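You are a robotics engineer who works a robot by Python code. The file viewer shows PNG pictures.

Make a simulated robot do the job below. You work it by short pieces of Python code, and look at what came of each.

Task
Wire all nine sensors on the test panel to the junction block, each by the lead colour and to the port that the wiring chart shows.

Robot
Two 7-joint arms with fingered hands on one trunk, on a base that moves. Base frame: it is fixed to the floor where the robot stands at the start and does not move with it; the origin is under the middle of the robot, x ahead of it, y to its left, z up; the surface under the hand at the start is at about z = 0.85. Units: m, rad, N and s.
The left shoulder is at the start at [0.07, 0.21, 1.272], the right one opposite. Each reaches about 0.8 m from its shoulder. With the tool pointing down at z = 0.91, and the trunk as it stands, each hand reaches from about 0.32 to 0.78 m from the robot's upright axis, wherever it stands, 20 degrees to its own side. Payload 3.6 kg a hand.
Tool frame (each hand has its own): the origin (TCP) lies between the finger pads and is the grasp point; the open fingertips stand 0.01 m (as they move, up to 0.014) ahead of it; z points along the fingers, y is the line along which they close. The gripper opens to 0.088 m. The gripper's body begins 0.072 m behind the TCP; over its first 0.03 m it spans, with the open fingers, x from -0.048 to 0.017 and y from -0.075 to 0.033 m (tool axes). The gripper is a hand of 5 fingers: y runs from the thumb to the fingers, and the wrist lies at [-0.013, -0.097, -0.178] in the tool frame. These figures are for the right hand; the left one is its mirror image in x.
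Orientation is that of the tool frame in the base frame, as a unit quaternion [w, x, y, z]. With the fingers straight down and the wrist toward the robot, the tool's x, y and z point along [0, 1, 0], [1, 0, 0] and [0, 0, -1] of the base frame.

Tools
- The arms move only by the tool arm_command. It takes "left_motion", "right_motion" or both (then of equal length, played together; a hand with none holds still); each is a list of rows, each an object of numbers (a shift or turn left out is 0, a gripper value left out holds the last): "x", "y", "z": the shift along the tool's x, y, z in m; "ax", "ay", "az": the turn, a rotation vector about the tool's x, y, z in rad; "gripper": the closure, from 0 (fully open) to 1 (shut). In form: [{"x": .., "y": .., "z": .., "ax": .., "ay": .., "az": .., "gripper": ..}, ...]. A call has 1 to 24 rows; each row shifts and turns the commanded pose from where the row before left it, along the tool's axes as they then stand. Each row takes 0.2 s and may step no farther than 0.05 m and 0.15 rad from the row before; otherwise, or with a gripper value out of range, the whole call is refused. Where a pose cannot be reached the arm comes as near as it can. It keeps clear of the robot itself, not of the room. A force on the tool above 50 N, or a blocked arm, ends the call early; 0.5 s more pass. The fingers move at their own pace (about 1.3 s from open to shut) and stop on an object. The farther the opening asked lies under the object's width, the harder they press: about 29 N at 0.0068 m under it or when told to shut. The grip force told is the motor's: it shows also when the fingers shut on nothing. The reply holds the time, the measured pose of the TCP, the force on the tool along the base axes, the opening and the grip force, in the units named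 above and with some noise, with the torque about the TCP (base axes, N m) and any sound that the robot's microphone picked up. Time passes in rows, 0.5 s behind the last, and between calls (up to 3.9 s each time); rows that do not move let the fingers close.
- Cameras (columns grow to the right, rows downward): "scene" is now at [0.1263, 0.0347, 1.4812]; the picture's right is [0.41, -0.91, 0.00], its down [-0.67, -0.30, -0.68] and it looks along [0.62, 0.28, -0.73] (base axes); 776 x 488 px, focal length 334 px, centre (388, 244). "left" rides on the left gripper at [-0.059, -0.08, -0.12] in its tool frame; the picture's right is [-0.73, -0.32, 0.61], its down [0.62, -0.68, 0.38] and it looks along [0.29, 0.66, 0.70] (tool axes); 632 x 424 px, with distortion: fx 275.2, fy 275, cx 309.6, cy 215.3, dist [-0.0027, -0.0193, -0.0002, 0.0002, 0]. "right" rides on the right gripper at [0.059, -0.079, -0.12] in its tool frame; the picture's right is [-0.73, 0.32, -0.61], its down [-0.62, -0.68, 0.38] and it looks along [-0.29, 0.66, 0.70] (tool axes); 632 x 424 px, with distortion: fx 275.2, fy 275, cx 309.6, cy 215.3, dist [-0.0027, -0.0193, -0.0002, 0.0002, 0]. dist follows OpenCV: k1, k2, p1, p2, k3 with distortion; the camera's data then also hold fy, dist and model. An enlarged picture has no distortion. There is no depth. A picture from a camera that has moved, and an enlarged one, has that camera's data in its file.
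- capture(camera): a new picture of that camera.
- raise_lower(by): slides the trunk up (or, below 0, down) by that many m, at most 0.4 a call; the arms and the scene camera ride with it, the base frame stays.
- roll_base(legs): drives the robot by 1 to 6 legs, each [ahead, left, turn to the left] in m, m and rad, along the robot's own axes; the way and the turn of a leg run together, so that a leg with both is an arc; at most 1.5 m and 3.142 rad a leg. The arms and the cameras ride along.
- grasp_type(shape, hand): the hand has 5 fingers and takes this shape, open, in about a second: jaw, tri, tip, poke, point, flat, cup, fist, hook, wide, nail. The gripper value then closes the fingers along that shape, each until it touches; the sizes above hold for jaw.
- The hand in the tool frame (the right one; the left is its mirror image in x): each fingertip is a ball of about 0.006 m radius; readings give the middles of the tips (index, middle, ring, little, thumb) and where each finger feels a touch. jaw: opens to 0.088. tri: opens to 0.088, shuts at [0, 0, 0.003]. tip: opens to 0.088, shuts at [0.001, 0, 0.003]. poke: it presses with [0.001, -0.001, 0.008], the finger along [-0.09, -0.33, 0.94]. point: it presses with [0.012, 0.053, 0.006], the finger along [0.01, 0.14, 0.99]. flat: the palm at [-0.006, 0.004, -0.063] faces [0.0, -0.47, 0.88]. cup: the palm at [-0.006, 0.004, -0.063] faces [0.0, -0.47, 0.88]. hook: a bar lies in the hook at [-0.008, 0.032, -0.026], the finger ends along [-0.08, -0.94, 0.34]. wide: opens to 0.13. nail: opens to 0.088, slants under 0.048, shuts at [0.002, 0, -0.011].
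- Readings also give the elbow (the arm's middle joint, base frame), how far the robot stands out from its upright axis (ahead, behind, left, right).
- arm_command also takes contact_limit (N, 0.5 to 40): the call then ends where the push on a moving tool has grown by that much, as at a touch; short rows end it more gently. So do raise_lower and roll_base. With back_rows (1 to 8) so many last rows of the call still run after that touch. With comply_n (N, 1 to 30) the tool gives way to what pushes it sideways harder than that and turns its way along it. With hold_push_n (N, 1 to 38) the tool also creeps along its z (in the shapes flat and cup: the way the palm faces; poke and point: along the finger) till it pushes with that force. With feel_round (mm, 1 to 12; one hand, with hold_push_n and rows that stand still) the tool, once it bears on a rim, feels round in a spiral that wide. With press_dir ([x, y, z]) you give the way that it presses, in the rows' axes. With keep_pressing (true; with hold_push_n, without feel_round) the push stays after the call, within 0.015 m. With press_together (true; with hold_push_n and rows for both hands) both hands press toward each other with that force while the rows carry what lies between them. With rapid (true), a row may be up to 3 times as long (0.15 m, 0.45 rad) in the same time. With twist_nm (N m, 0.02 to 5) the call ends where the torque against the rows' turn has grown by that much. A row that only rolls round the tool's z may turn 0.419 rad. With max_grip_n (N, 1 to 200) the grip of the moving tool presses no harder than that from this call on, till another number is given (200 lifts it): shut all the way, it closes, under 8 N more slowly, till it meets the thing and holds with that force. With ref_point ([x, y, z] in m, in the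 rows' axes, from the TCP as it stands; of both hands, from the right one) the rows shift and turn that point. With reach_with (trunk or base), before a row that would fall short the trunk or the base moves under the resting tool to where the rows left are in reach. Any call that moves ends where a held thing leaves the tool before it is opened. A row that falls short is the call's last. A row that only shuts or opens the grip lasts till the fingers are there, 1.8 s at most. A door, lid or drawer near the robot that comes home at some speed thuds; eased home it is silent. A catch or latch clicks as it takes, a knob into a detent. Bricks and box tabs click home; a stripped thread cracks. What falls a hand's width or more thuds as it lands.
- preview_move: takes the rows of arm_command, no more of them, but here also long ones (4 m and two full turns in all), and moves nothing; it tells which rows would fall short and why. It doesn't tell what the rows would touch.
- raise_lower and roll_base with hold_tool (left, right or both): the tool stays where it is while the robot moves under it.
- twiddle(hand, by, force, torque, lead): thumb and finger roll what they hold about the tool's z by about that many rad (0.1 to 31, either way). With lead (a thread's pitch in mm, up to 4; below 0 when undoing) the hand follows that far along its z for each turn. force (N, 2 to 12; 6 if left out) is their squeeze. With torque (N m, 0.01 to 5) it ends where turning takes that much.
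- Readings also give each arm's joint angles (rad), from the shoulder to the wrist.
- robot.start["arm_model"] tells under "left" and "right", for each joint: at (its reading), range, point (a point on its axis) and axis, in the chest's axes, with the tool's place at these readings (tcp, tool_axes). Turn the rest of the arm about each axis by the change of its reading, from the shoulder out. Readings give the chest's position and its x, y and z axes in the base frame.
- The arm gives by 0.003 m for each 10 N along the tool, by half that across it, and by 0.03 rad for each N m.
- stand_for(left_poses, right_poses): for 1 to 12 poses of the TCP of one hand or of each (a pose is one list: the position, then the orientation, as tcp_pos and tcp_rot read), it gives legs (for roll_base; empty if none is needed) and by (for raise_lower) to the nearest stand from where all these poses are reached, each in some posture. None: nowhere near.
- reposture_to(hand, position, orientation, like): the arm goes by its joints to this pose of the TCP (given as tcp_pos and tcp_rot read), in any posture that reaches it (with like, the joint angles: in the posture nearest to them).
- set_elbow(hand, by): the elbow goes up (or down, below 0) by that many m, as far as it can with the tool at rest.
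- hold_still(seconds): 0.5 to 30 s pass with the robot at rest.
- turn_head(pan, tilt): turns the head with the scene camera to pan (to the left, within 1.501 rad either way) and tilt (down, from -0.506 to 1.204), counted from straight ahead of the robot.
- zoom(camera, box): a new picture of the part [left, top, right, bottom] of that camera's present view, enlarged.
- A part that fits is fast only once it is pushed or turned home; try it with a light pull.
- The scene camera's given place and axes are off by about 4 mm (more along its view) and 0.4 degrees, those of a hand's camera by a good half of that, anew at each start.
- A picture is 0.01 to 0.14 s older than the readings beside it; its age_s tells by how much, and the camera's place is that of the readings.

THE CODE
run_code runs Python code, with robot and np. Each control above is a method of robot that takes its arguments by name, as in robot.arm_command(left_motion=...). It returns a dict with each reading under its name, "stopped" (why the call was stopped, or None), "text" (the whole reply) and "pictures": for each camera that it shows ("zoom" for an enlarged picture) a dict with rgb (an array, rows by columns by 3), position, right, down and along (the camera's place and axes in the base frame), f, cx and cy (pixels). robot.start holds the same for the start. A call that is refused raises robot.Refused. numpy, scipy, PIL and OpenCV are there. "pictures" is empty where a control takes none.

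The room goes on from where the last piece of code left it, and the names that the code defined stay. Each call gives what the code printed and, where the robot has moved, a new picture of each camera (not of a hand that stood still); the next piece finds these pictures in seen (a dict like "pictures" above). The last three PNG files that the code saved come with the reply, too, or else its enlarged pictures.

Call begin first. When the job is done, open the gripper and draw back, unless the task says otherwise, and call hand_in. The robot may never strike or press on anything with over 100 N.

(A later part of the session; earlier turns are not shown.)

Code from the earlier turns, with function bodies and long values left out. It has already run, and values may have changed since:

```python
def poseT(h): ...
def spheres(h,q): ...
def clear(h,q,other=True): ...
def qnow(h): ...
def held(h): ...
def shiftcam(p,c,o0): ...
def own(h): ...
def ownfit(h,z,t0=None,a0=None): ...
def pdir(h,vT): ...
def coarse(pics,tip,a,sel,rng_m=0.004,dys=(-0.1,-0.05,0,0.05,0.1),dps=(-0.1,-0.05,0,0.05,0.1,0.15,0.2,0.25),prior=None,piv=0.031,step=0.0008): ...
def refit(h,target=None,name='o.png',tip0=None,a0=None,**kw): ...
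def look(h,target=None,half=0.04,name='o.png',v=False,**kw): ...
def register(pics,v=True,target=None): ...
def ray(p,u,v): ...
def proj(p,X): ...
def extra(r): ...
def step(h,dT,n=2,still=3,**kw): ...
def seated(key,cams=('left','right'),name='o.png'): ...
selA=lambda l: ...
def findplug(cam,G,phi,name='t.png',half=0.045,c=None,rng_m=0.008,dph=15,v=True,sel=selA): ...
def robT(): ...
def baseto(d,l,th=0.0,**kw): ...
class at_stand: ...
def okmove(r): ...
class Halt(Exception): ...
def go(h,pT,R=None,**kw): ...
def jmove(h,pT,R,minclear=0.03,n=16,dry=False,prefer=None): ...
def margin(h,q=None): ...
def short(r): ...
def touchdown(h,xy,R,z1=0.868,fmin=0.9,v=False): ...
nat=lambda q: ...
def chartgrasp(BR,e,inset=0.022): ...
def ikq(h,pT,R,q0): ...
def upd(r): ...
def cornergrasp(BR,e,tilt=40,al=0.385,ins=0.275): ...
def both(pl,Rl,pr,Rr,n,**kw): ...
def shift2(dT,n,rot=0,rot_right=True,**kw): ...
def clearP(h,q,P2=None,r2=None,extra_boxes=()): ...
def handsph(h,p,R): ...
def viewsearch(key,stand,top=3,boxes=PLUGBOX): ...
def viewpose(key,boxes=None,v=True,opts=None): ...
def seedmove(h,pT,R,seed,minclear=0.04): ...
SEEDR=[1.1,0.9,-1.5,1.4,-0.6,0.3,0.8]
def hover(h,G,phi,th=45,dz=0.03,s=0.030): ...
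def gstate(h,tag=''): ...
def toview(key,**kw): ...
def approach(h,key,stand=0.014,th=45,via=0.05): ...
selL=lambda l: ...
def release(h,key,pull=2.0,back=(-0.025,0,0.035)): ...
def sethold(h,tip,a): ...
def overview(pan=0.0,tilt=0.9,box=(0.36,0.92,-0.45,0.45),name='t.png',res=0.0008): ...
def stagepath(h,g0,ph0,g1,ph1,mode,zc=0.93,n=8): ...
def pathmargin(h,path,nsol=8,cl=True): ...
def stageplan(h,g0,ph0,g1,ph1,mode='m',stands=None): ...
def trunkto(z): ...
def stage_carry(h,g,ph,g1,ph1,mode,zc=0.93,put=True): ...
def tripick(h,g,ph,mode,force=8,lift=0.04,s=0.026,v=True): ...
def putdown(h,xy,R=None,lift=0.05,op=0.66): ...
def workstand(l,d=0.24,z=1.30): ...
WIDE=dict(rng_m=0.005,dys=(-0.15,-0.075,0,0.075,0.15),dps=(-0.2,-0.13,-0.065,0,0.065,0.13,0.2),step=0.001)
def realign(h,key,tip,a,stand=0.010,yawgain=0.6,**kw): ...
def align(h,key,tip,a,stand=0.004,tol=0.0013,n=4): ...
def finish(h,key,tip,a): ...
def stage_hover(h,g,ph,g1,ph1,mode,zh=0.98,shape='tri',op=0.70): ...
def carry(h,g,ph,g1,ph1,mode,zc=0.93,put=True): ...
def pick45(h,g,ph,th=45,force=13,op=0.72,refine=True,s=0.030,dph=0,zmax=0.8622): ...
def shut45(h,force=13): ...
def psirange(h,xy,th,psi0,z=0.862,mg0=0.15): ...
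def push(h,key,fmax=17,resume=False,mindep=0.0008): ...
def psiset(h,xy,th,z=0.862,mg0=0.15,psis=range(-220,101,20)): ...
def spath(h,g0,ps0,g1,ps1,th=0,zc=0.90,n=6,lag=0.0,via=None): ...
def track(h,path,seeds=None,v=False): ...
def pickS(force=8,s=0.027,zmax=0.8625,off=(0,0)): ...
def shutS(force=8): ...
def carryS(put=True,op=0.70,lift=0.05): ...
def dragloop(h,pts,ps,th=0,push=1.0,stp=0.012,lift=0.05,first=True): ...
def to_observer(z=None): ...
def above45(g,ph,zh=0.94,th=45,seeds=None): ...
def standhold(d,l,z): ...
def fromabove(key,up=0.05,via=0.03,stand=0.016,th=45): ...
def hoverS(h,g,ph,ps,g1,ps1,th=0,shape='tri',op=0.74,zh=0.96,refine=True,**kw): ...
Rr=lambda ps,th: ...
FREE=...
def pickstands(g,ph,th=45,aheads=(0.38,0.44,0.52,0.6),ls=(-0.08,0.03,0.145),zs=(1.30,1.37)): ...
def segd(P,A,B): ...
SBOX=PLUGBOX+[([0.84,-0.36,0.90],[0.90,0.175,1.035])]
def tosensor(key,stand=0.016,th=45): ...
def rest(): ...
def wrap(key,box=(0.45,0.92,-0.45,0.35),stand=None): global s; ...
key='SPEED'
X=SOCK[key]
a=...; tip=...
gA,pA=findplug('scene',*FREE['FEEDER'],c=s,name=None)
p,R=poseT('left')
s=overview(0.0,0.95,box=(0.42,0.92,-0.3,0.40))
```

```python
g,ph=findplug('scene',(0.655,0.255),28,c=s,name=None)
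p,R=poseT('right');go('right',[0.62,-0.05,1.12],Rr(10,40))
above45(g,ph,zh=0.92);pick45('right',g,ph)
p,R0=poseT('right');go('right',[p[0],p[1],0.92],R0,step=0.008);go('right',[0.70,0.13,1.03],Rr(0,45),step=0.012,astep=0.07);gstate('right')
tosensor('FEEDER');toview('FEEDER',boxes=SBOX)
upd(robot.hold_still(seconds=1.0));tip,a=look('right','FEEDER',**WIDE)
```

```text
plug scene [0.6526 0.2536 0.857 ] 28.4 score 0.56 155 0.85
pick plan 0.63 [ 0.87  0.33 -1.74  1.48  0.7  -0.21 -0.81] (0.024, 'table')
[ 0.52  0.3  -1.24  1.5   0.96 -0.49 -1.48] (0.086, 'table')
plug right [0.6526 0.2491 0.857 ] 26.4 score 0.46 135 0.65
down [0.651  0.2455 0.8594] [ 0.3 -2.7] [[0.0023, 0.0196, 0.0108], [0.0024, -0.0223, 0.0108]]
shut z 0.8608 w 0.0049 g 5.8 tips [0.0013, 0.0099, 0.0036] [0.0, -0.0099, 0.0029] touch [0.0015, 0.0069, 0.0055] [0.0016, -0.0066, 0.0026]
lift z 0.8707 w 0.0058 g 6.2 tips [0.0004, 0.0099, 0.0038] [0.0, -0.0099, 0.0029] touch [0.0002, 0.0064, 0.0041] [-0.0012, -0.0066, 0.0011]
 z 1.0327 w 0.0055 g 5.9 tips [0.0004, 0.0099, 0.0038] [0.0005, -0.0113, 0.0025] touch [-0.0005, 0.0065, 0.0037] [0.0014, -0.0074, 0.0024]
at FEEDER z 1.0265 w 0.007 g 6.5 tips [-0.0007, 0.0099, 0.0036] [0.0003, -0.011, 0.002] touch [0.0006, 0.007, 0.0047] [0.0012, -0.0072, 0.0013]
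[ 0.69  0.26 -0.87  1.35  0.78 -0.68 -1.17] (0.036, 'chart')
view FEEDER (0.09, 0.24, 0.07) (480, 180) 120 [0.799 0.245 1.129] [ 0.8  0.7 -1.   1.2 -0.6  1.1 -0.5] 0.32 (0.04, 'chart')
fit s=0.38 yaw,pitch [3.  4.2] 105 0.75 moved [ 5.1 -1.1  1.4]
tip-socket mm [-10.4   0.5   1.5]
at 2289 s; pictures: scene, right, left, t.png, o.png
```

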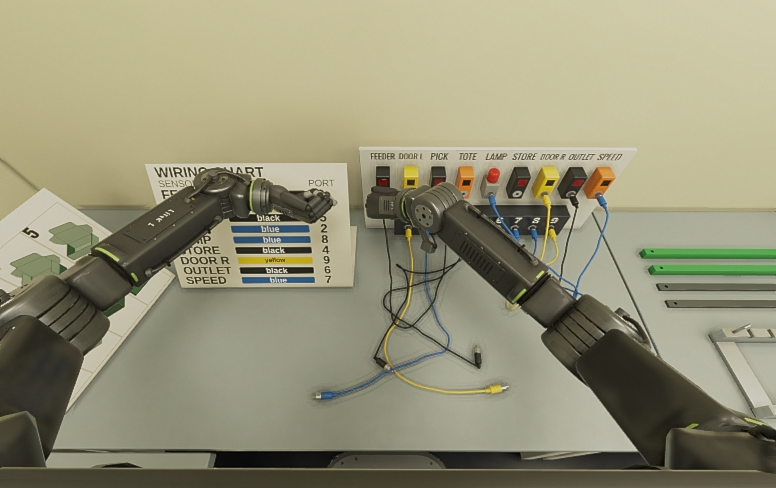

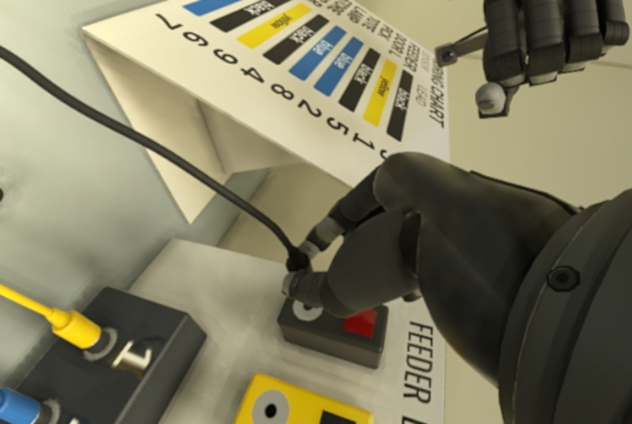

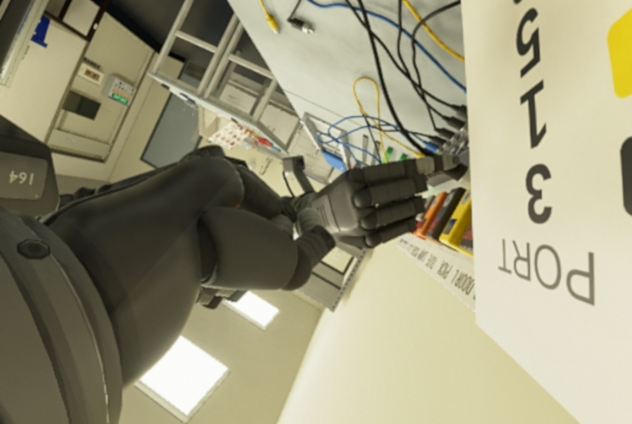

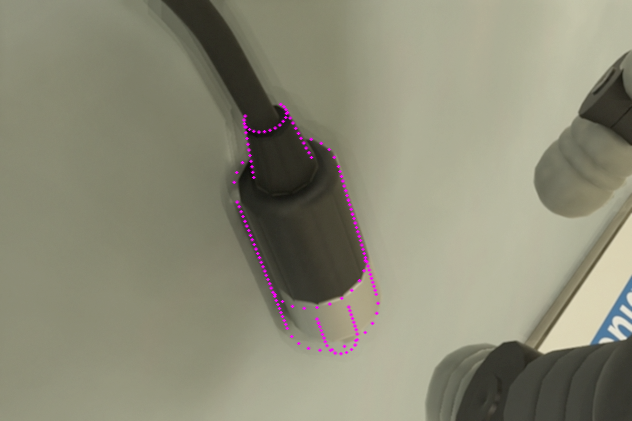

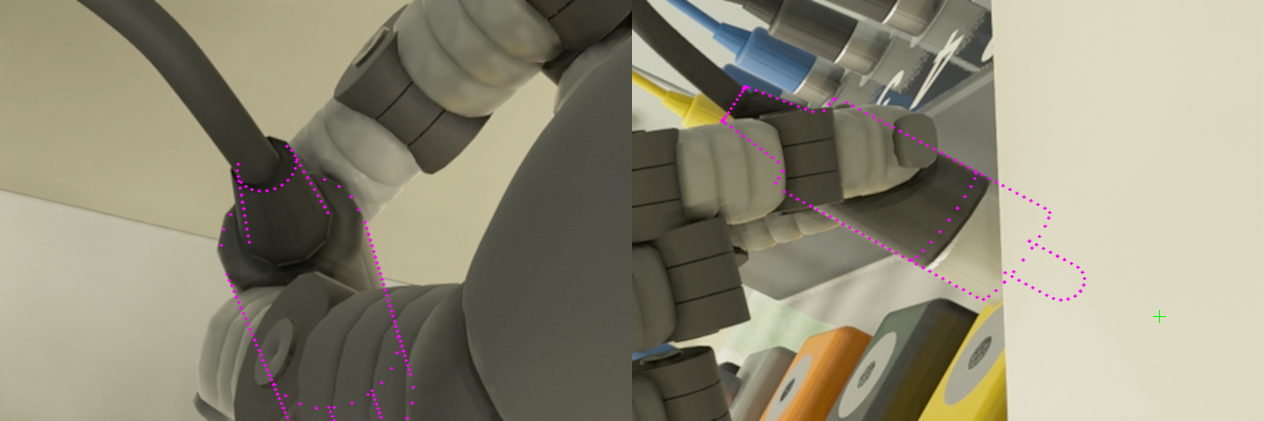

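```python
OPTL=((0.17,0.22,0.10),(0.19,0.23,0.10),(0.20,0.24,0.12),(0.18,0.22,0.13))
toview('FEEDER',boxes=SBOX,opts=OPTL);upd(robot.hold_still(seconds=1.0))
t0_,a0_=held('right');sethold('right',t0_+a0_*0.006,a0_)
tip,a=look('right','FEEDER',v=True,**WIDE);print(np.round((tip-poseT('right')[0])@a,4))
```

```text
view FEEDER (0.17, 0.22, 0.1) (480, 180) 120 [0.818 0.257 1.16 ] [ 0.8  0.9 -1.   1.6 -0.6  0.4  0.4] 0.88 (0.086, 'arm')
 reg right [] [0. 0. 0.] [0. 0. 0.]
 reg left ['FEEDER', 'FEEDER'] [-0.   0.2 -0.4] [0.05 0.06 0.01]
fit s=0.55 yaw,pitch [1.2 5.4] 138 0.58 moved [ 1.  -1.2  1.4]
tip-socket mm [-8.6  0.4  1.4]
0.0388
at 2292 s; pictures: scene, left, o.png
```

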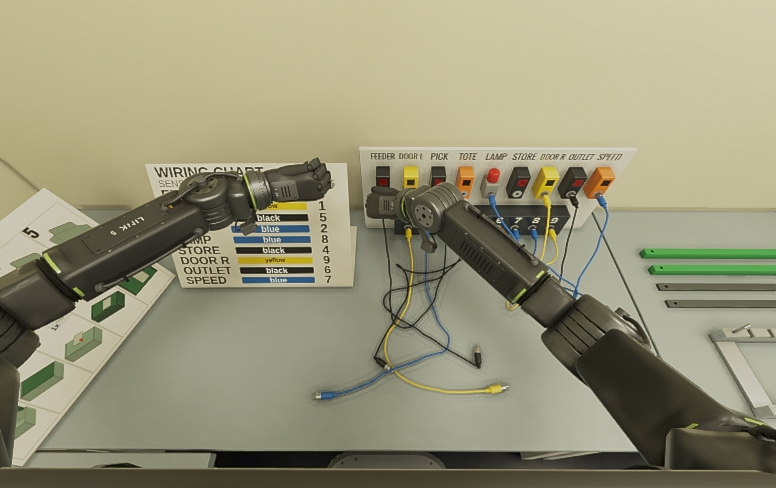

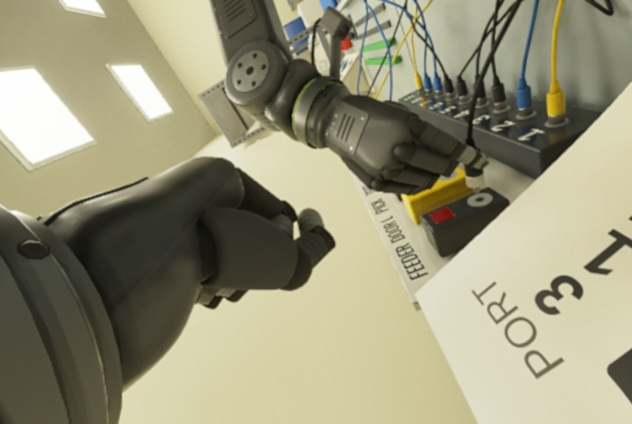

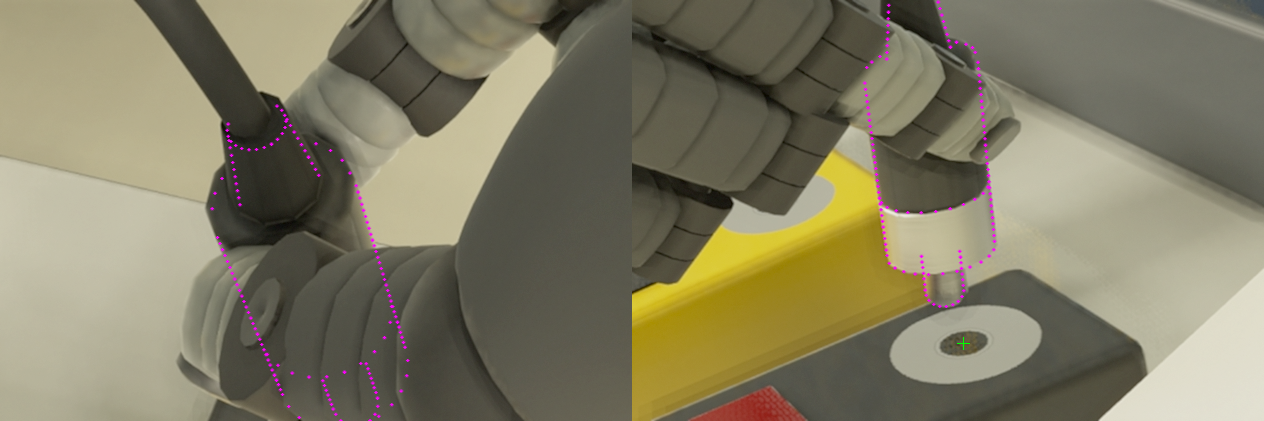

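```python
finish('right','FEEDER',tip,a)
```

```text
fit s=0.57 yaw,pitch [0.9 0.1] 145 0.67 moved [-1.8  0.8  0.1]
tip-socket mm [-4.9  0.6 -0.3]
fit s=0.53 yaw,pitch [ 0.1 -1.9] 152 0.68 moved [-2.2 -0.9 -0.3]
tip-socket mm [1.6 0.1 0.2]
fit s=0.51 yaw,pitch [-1.5 -0.1] 150 0.6 moved [0.4 0.1 0.8]
tip-socket mm [5.5 0.  0.3]
push [(1.4, -2.0, 11.3), (2.6, -3.5, 12.9), (3.8, -5.5, 13.0), (4.0, -6.6, 12.7), (4.0, -9.1, 13.1), (5.1, -10.0, 12.9), (6.6, -9.2, 13.4, 'snap')] Flat [ 0.3 -0.5] snap True
pull [[-2.6, -0.2, -0.5], [0.9, 0.3, -0.0], [3.7, -0.1, -0.0]] None
seated FEEDER depth mm [ 8.7  0.  -0.2] [0.8 0.9] 253 0.67
at 2314 s; pictures: scene, right, o.png, o1.png, o2.png
```

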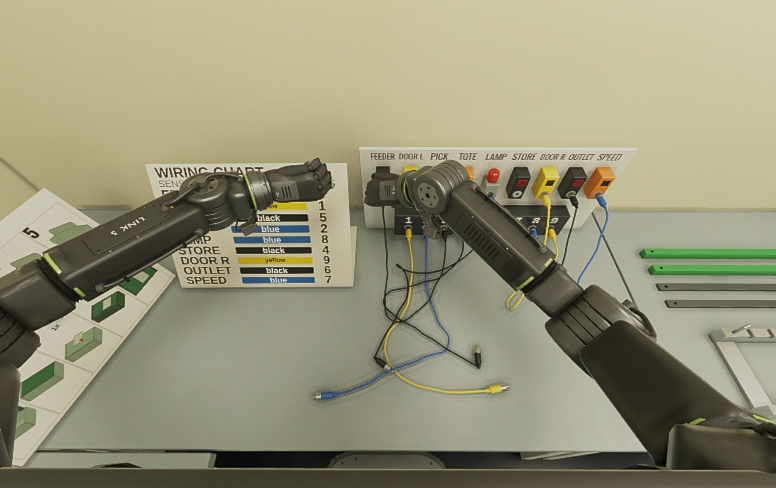

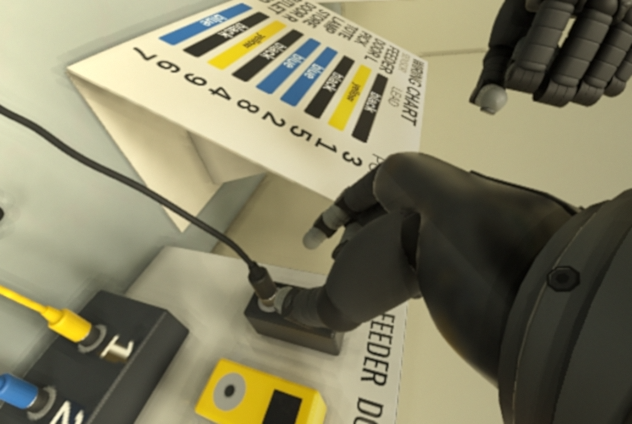

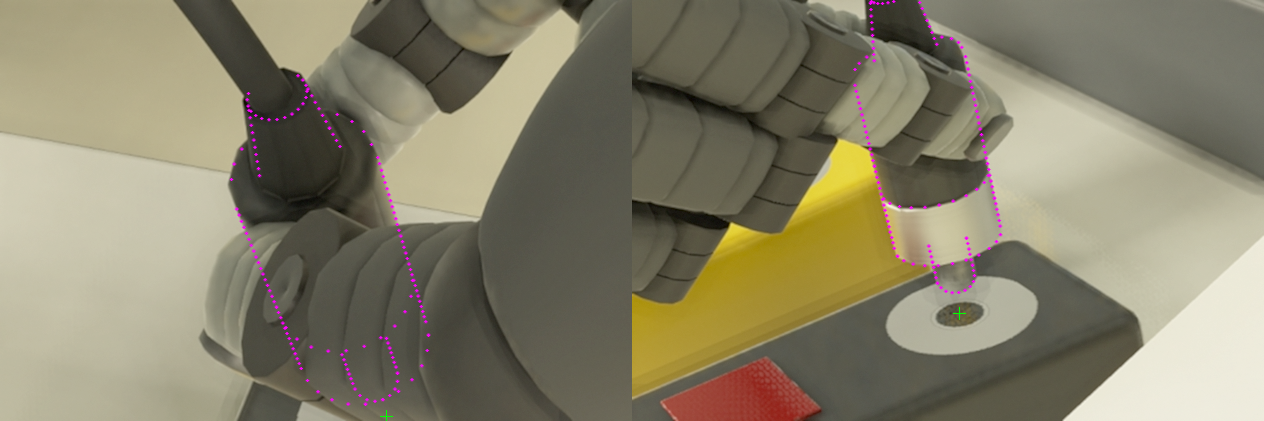

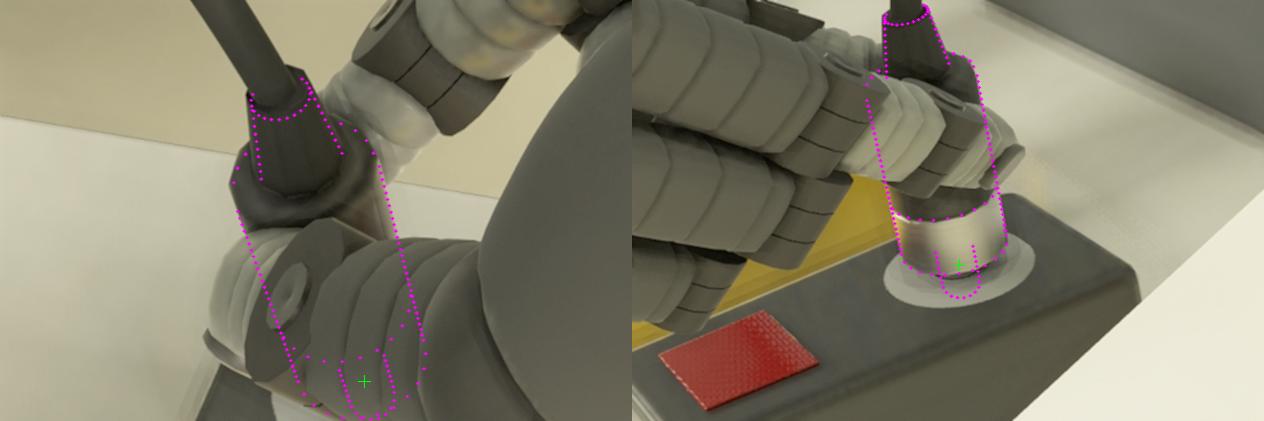

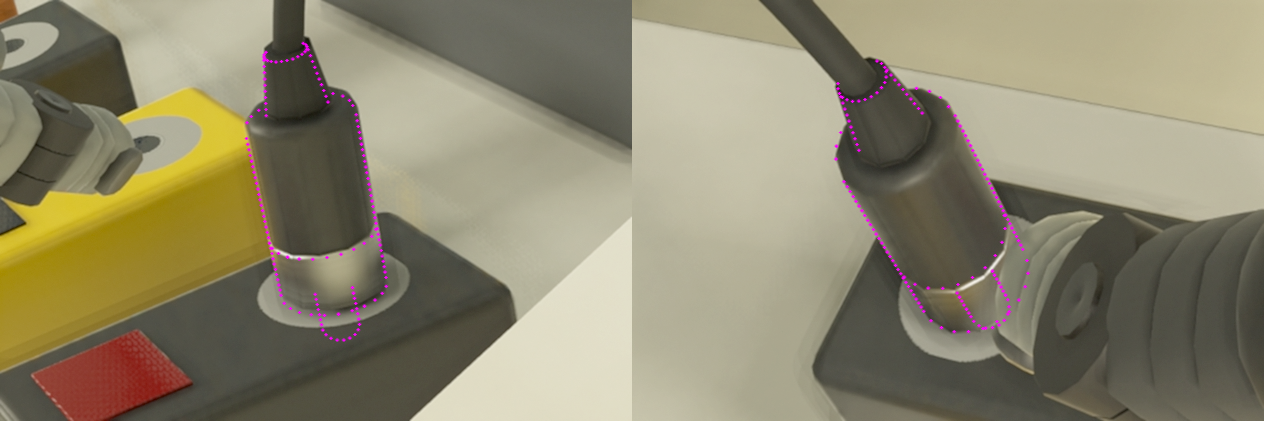

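```python
rest();baseto(0.14,0.08);s=overview(0.0,0.95,box=(0.42,0.92,-0.3,0.40),name='t2.png')
g,ph=findplug('scene',*FREE['STORE'],c=s,name=None)
p,R=poseT('right');go('right',[0.58,-0.12,1.08],Rr(0,45))
above45(g,ph,zh=0.92);pick45('right',g,ph)
```

```text
base [0.1379 0.0783 0.007 ] None {}
plug scene [ 0.5715 -0.0518  0.857 ] -2.7 score 0.57 161 0.84
pick plan 0.66 [ 0.55  0.93 -1.47  1.86 -0.37 -0.33  0.25] (0.024, 'table')
[-0.1   0.65 -0.57  1.86  0.71 -0.45 -1.31] (0.082, 'table')
plug right [ 0.5729 -0.0531  0.857 ] -2.1 score 0.55 148 0.89
down [ 0.5696 -0.0524  0.8588] [-1.1  0.6] [[0.0034, 0.0138, 0.0091], None]
shut z 0.8592 w 0.0131 g 11.2 tips [0.0009, 0.0115, 0.003] [-0.0003, -0.0106, 0.0021] touch [0.0011, 0.0081, 0.0039] [0.0011, -0.0056, 0.0017]
lift z 0.8701 w 0.0107 g 5.8 tips [-0.0001, 0.0114, 0.0033] [-0.0003, -0.0115, 0.0016] touch [-0.0005, 0.0072, 0.0028] [0.0008, -0.0075, 0.0019]
at 2341 s; pictures: scene, right, left, t2.png, t.png
```

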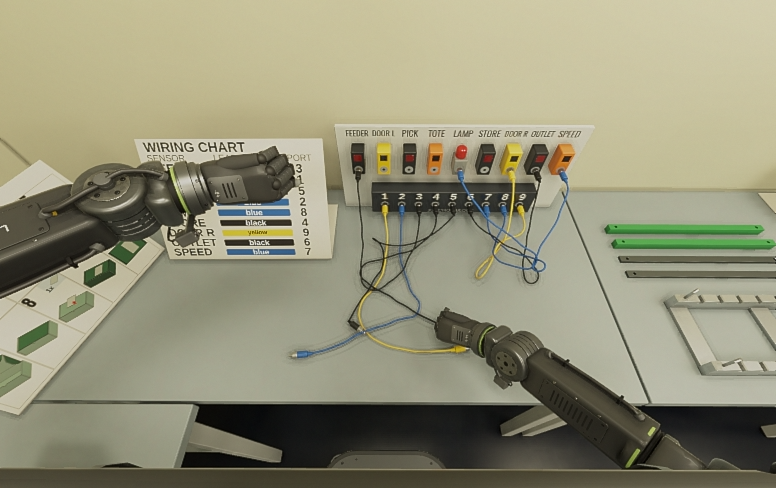

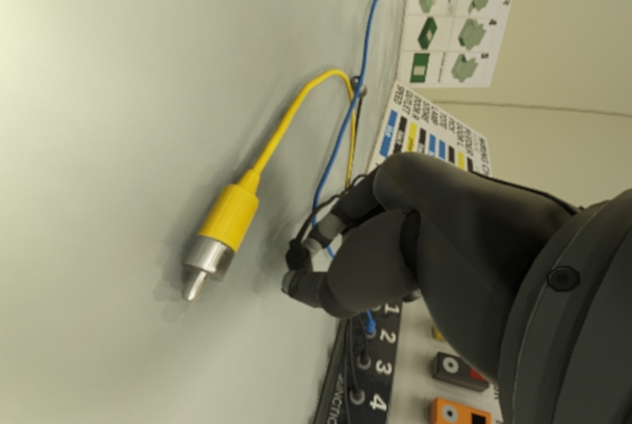

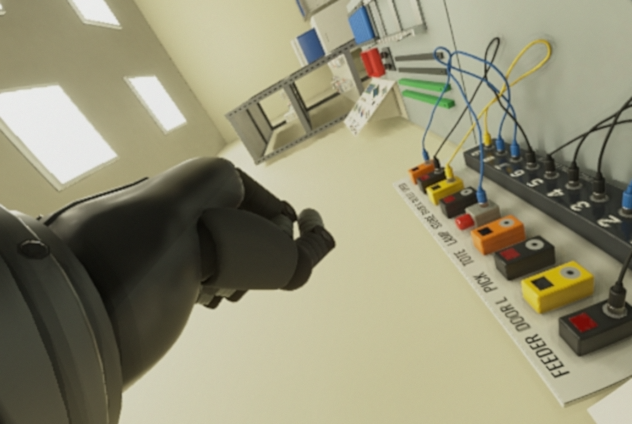

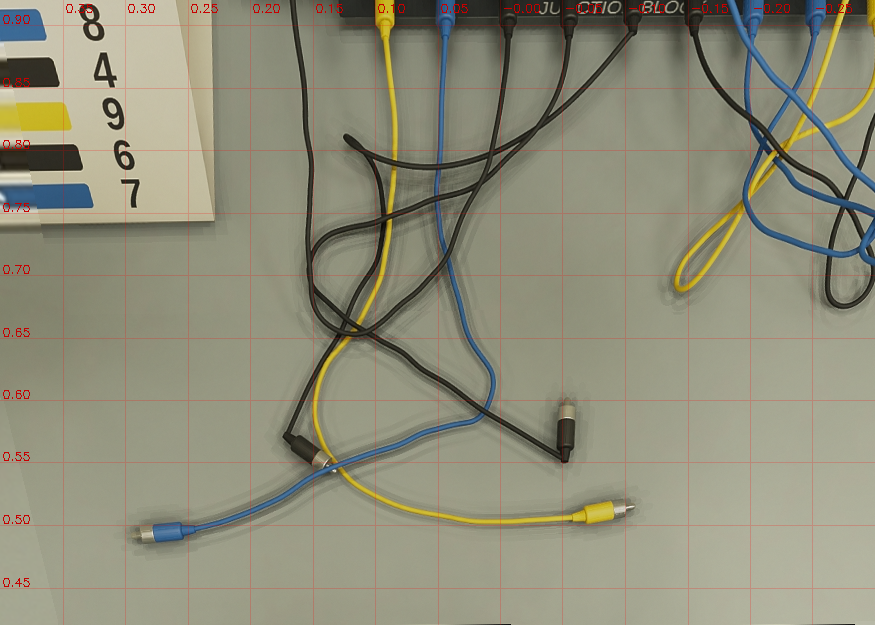

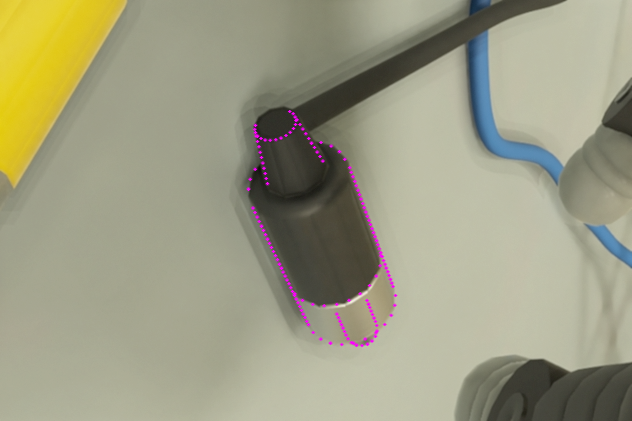

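```python
p,R0=poseT('right');go('right',[0.585,-0.12,0.88],R0,step=0.008);go('right',[0.58,-0.22,0.90],R0,step=0.01)
go('right',[0.63,-0.19,1.03],Rr(0,45),step=0.012);go('right',[0.72,-0.16,1.05],Rr(0,45),step=0.012);gstate('right')
standhold(0.22,0.02,1.385)
tosensor('STORE');toview('STORE',boxes=SBOX)
upd(robot.hold_still(seconds=1.0));tip,a=look('right','STORE',**WIDE)
```

```text
z 1.0493 w 0.0104 g 5.4 tips [-0.0001, 0.0114, 0.0033] [0.0, -0.0112, 0.0024] touch [-0.0002, 0.0069, 0.0028] [0.0005, -0.0055, 0.0019]
base [0.2231 0.0242 0.01  ] None
at STORE z 1.024 w 0.01 g 5.9 tips [-0.0001, 0.0114, 0.0033] [0.0001, -0.0103, 0.0021] touch [0.0006, 0.0081, 0.0036] [-0.0001, -0.0056, 0.0019]
[ 1.49  0.73 -2.22  1.41  0.78  0.14 -0.26] (0.046, 'sens')
view STORE (0.09, 0.24, 0.07) (480, 180) 120 [ 0.801 -0.065  1.129] [ 0.9  0.3 -1.1  1.2 -0.8  0.8 -0.4] 0.63 (0.043, 'box1')
fit s=0.57 yaw,pitch [-1.6 -0. ] 150 0.63 moved [-0.4 -0.1 -2.5]
tip-socket mm [-16.8  -1.4  -3.3]
at 2363 s; pictures: scene, right, left, o.png
```

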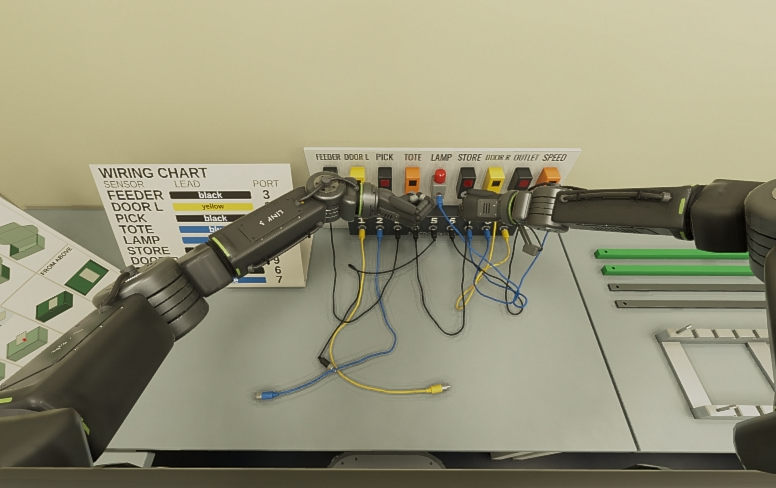

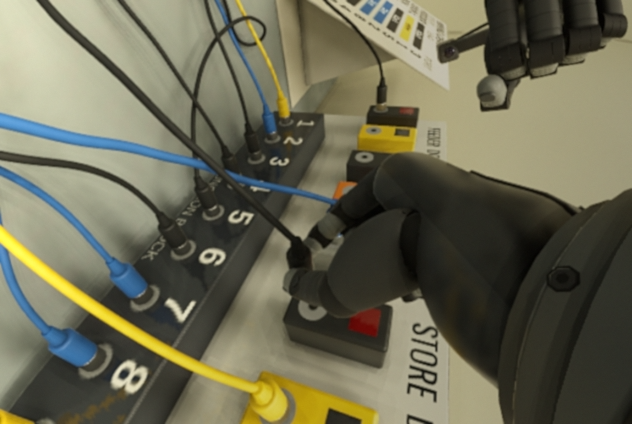

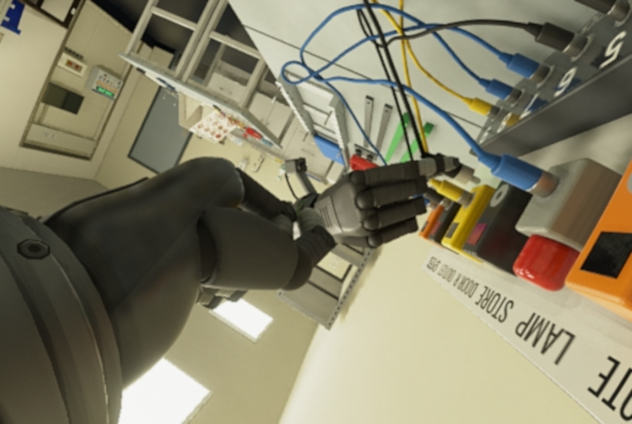

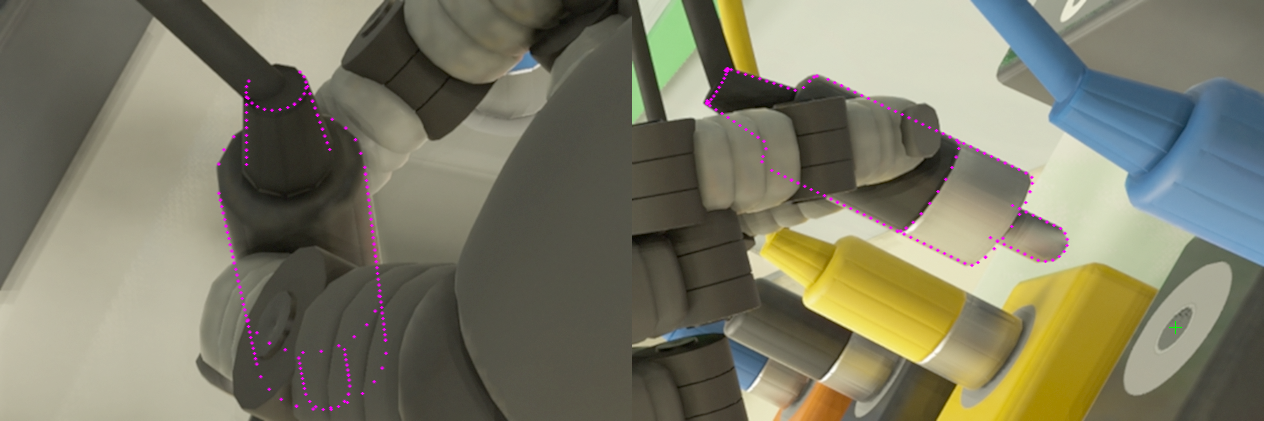

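```python
wrap('STORE',box=(0.42,0.92,-0.3,0.40),stand=(0.11,0.145))
```

```text
fit s=0.58 yaw,pitch [1.6 0.9] 148 0.61 moved [-0.9 -0.1  2.8]
tip-socket mm [-4.4  1.   0.4]
fit s=0.51 yaw,pitch [-2.5 -2.3] 138 0.65 moved [ 0.5 -0.4 -2.5]
tip-socket mm [3.7 1.7 0.5]
fit s=0.54 yaw,pitch [-1.3  0.4] 141 0.55 moved [-0.8  0.2  0.1]
tip-socket mm [5.5 0.6 0.7]
push [(1.1, -1.5, 6.1), (1.8, -2.8, 12.5), (3.2, -5.1, 12.4), (5.5, -7.2, 12.4), (6.3, -9.5, 12.8), (6.4, -11.7, 12.7), (10.6, -8.8, 13.2, 'snap')] Flat [ 0.4 -0.2] snap True
pull [[-3.2, 1.1, -0.8], [1.1, 1.2, -0.5], [4.1, 0.8, -0.3]] None
seated STORE depth mm [10.8  0.3 -0.2] [1.8 0.6] 248 0.71
base [0.1105 0.1438 0.014 ] None {}
at 2394 s; pictures: scene, right, left, o2.png, t.png
```

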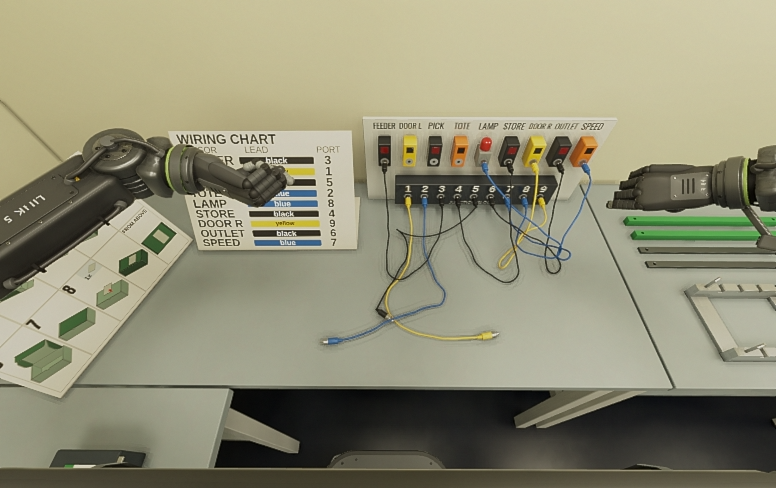

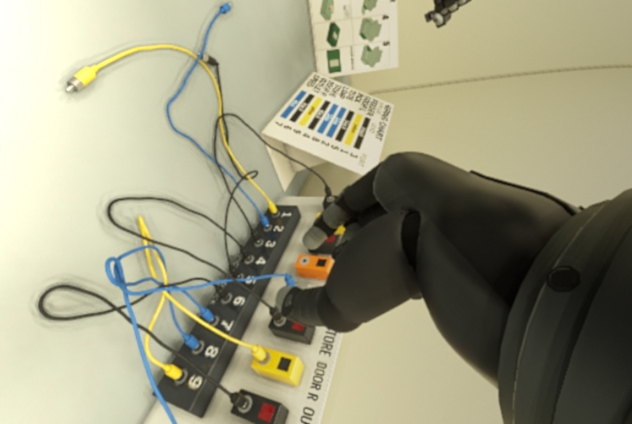

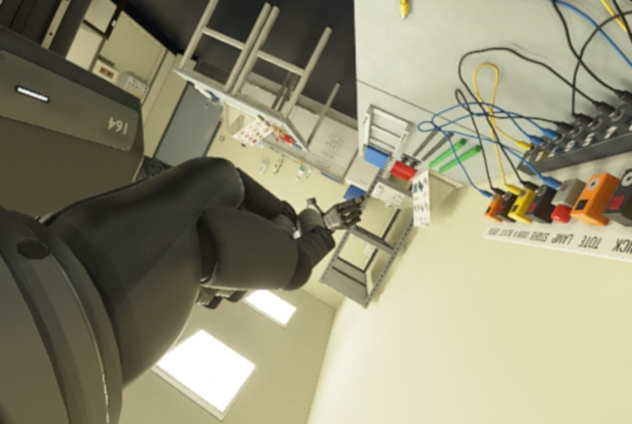

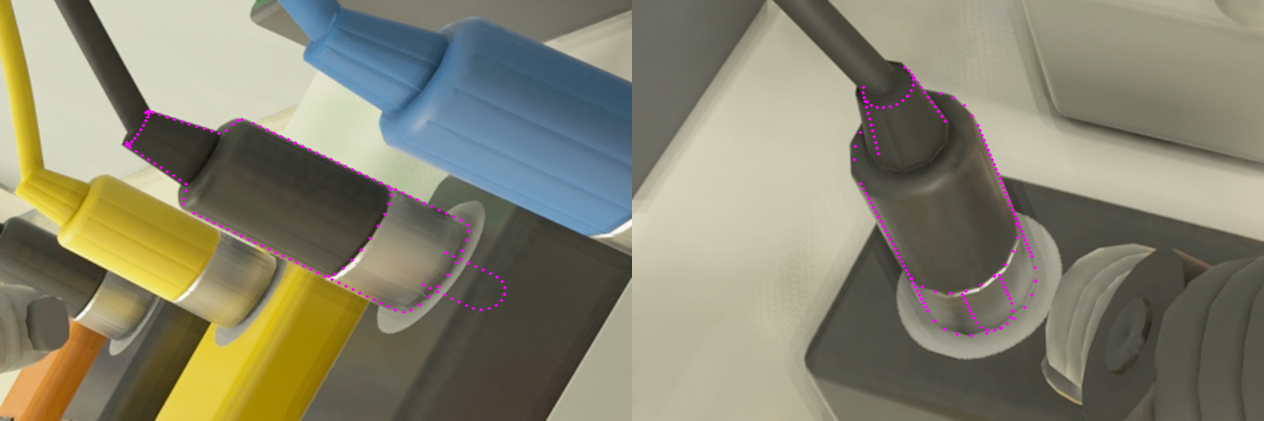

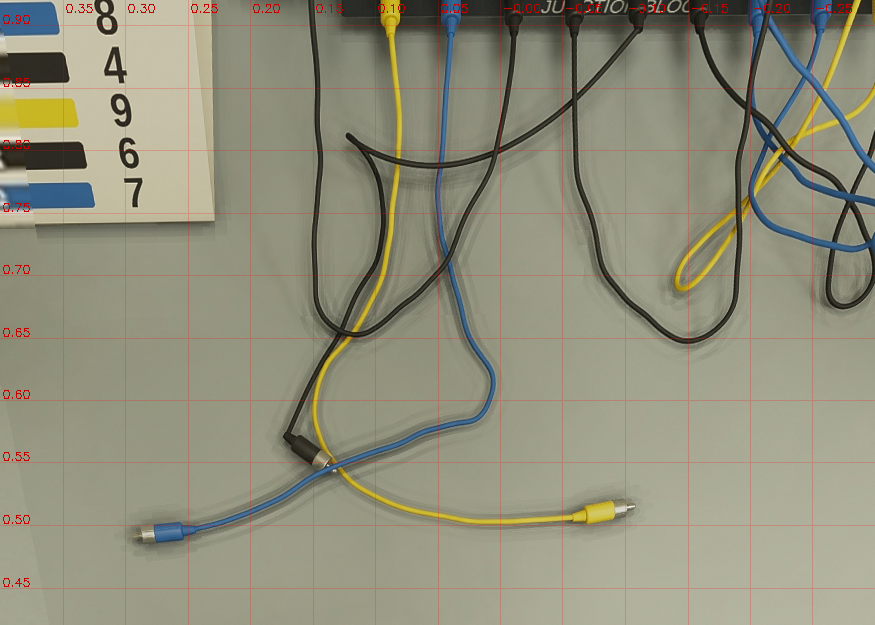

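```python
g,ph=findplug('scene',*FREE['TOTE'],c=s,name=None)
trunkto(1.31)
p,R=poseT('left');print(p)
R=Rr(ph,45);mg,q0,cm,qs=track('right',[(np.r_[g,0.92],R),(np.r_[g,0.862],R)],seeds=[SEEDR,[0.3,0.2,-0.8,1.5,-0.6,-0.9,0.2]],v=True);print(mg,q0,cm,clear('right',q0))
P,rad=spheres('right',qs[-1]);print(P.round(2))
```

```text
plug scene [0.4936 0.265  0.857 ] 95.7 score 0.41 161 0.9
trunk 1.3108 None
[0.6061 0.2832 1.1924]
    [ 1.1  0.1 -1.8  1.1 -0.8  1.2  0.3] [0.22 0.17] [ 1.  -0.  -1.8  0.8 -0.8  1.2  0.1]
0.17 [ 1.14  0.09 -1.79  1.08 -0.8   1.19  0.29] (0.024, 'table') (0.079, 'table')
[[ 0.35 -0.05  1.2 ]
 [ 0.44 -0.03  1.14]
 [ 0.48  0.01  1.11]
 [ 0.52  0.06  1.07]
 [ 0.56  0.11  1.03]
 [ 0.6   0.16  1.  ]
 [ 0.6   0.16  1.  ]
 [ 0.57  0.19  0.97]
 [ 0.53  0.21  0.93]
 [ 0.49  0.23  0.92]
 [ 0.46  0.23  0.89]
 [ 0.46  0.25  0.92]
 [ 0.59  0.14  0.91]
 [ 0.54  0.24  0.89]]
at 2395 s; pictures: scene, right, left, 2683_zoom.png
```

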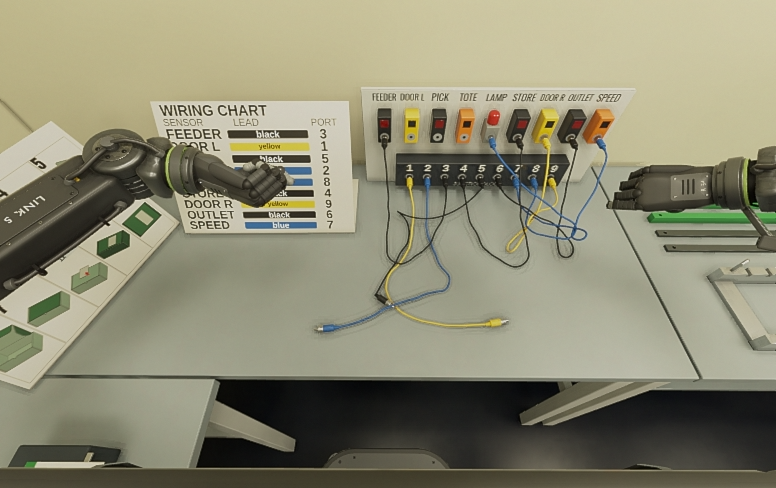

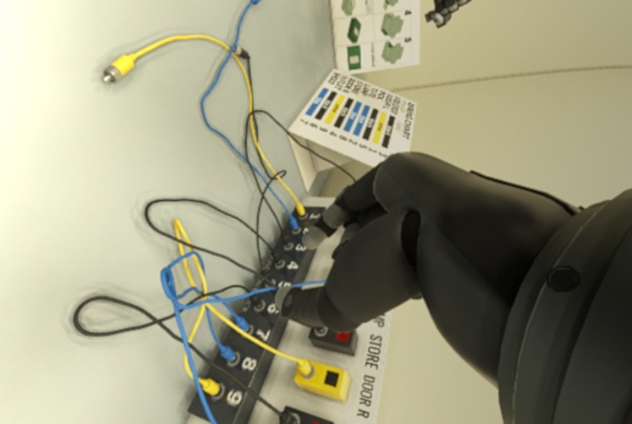

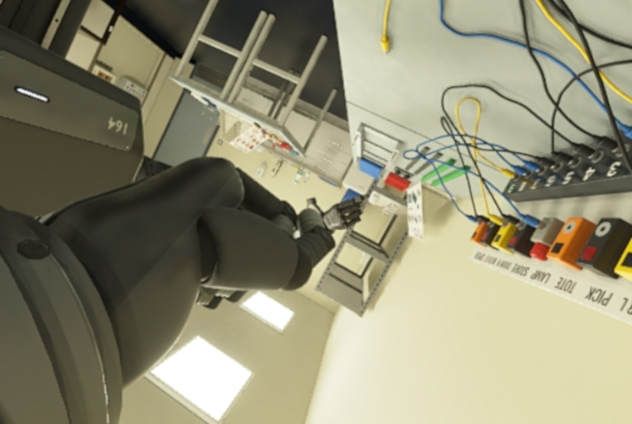

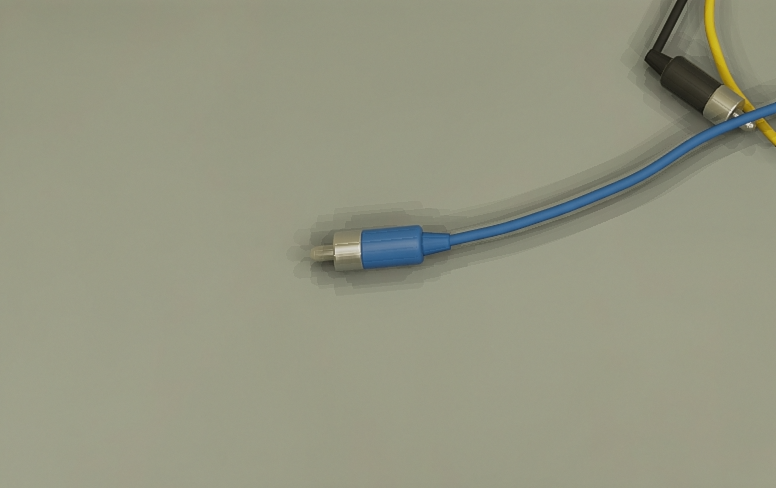

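```python
go('right',[0.56,0.0,1.05],Rr(30,45),step=0.03)
above45(g,ph,zh=0.92);pick45('right',g,ph,s=0.027);print(qnow('right').round(2))
```

```text
pick plan 0.18 [ 1.16  0.11 -1.78  1.13 -0.8   1.18  0.32] (0.024, 'table')
[ 1.22  0.09 -1.92  1.12 -0.66  1.12  0.24] (0.082, 'table')
plug right [0.4941 0.2641 0.857 ] 95.4 score 0.48 147 0.92
down [0.4959 0.2659 0.8588] [1.9 0.9] [[0.0015, 0.0195, 0.0099], [0.002, -0.0221, 0.0108]]
shut z 0.8601 w 0.0082 g 13.6 tips [0.0015, 0.0116, 0.0045] [0.0, -0.0091, 0.0023] touch [0.0008, 0.0074, 0.0043] [0.0005, -0.0057, 0.0017]
lift z 0.8699 w 0.0073 g 5.4 tips [0.0015, 0.0116, 0.0045] [0.0005, -0.0096, 0.0028] touch [0.0015, 0.0069, 0.0043] [0.0009, -0.0052, 0.0025]
[ 1.11  0.02 -1.92  0.92 -0.68  1.16  0.14]
at 2417 s; pictures: scene, right, t.png
```

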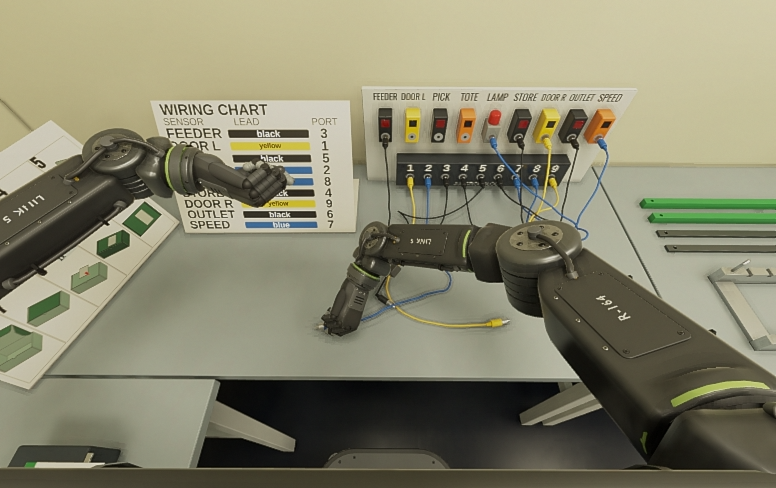

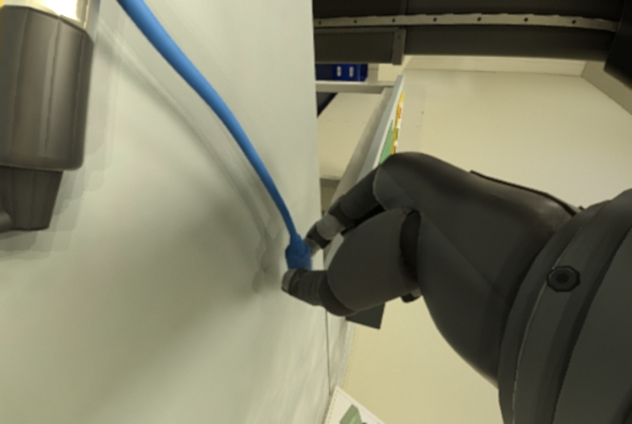

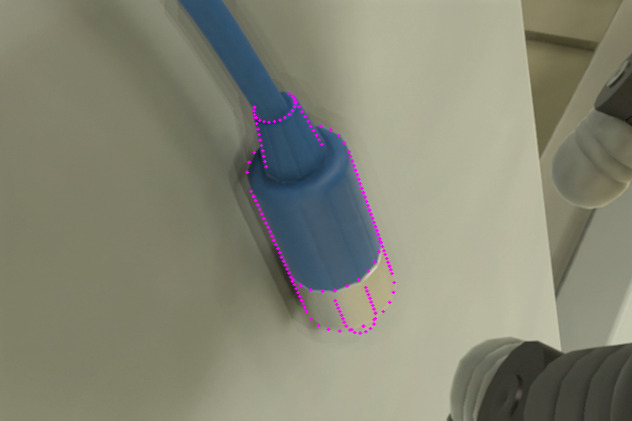

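```python
p,R0=poseT('right');go('right',[p[0],p[1]-0.01,0.92],R0,step=0.008);go('right',[0.53,0.12,1.0],Rr(50,45),step=0.012,astep=0.08)
go('right',[0.62,0.0,1.03],Rr(0,45),step=0.012,astep=0.08);gstate('right')
go('right',[0.70,-0.025,1.04],Rr(0,45),step=0.012)
standhold(0.22,0.13,1.385)
tosensor('TOTE');toview('TOTE',boxes=SBOX)
upd(robot.hold_still(seconds=1.0));tip,a=look('right','TOTE',**WIDE)
```

```text
z 1.0295 w 0.0066 g 5.8 tips [0.0001, 0.0115, 0.0033] [-0.0007, -0.0103, 0.0021] touch [0.0002, 0.0082, 0.004] [0.0006, -0.0058, 0.0027]
base [0.2215 0.1294 0.014 ] None
trunk 1.3847 None
at TOTE z 1.0249 w 0.0065 g 6.1 tips [0.0001, 0.0115, 0.0033] [0.0002, -0.0096, 0.0019] touch [-0.0003, 0.0082, 0.0032] [-0.0001, -0.0061, 0.0038]
[ 1.35  0.74 -1.97  1.39 -0.5   0.08  0.91] (0.041, 'sens')
view TOTE (0.09, 0.24, 0.07) (480, 180) 120 [0.8   0.059 1.129] [ 0.9  0.4 -1.1  1.2 -0.8  0.8 -0.4] 0.6 (0.044, 'chart')
fit s=0.54 yaw,pitch [-1.3  8.3] 153 0.62 moved [ 0.5 -2.4  0.9]
tip-socket mm [-15.2  -1.1   1.9]
at 2442 s; pictures: scene, right, left, o.png
```

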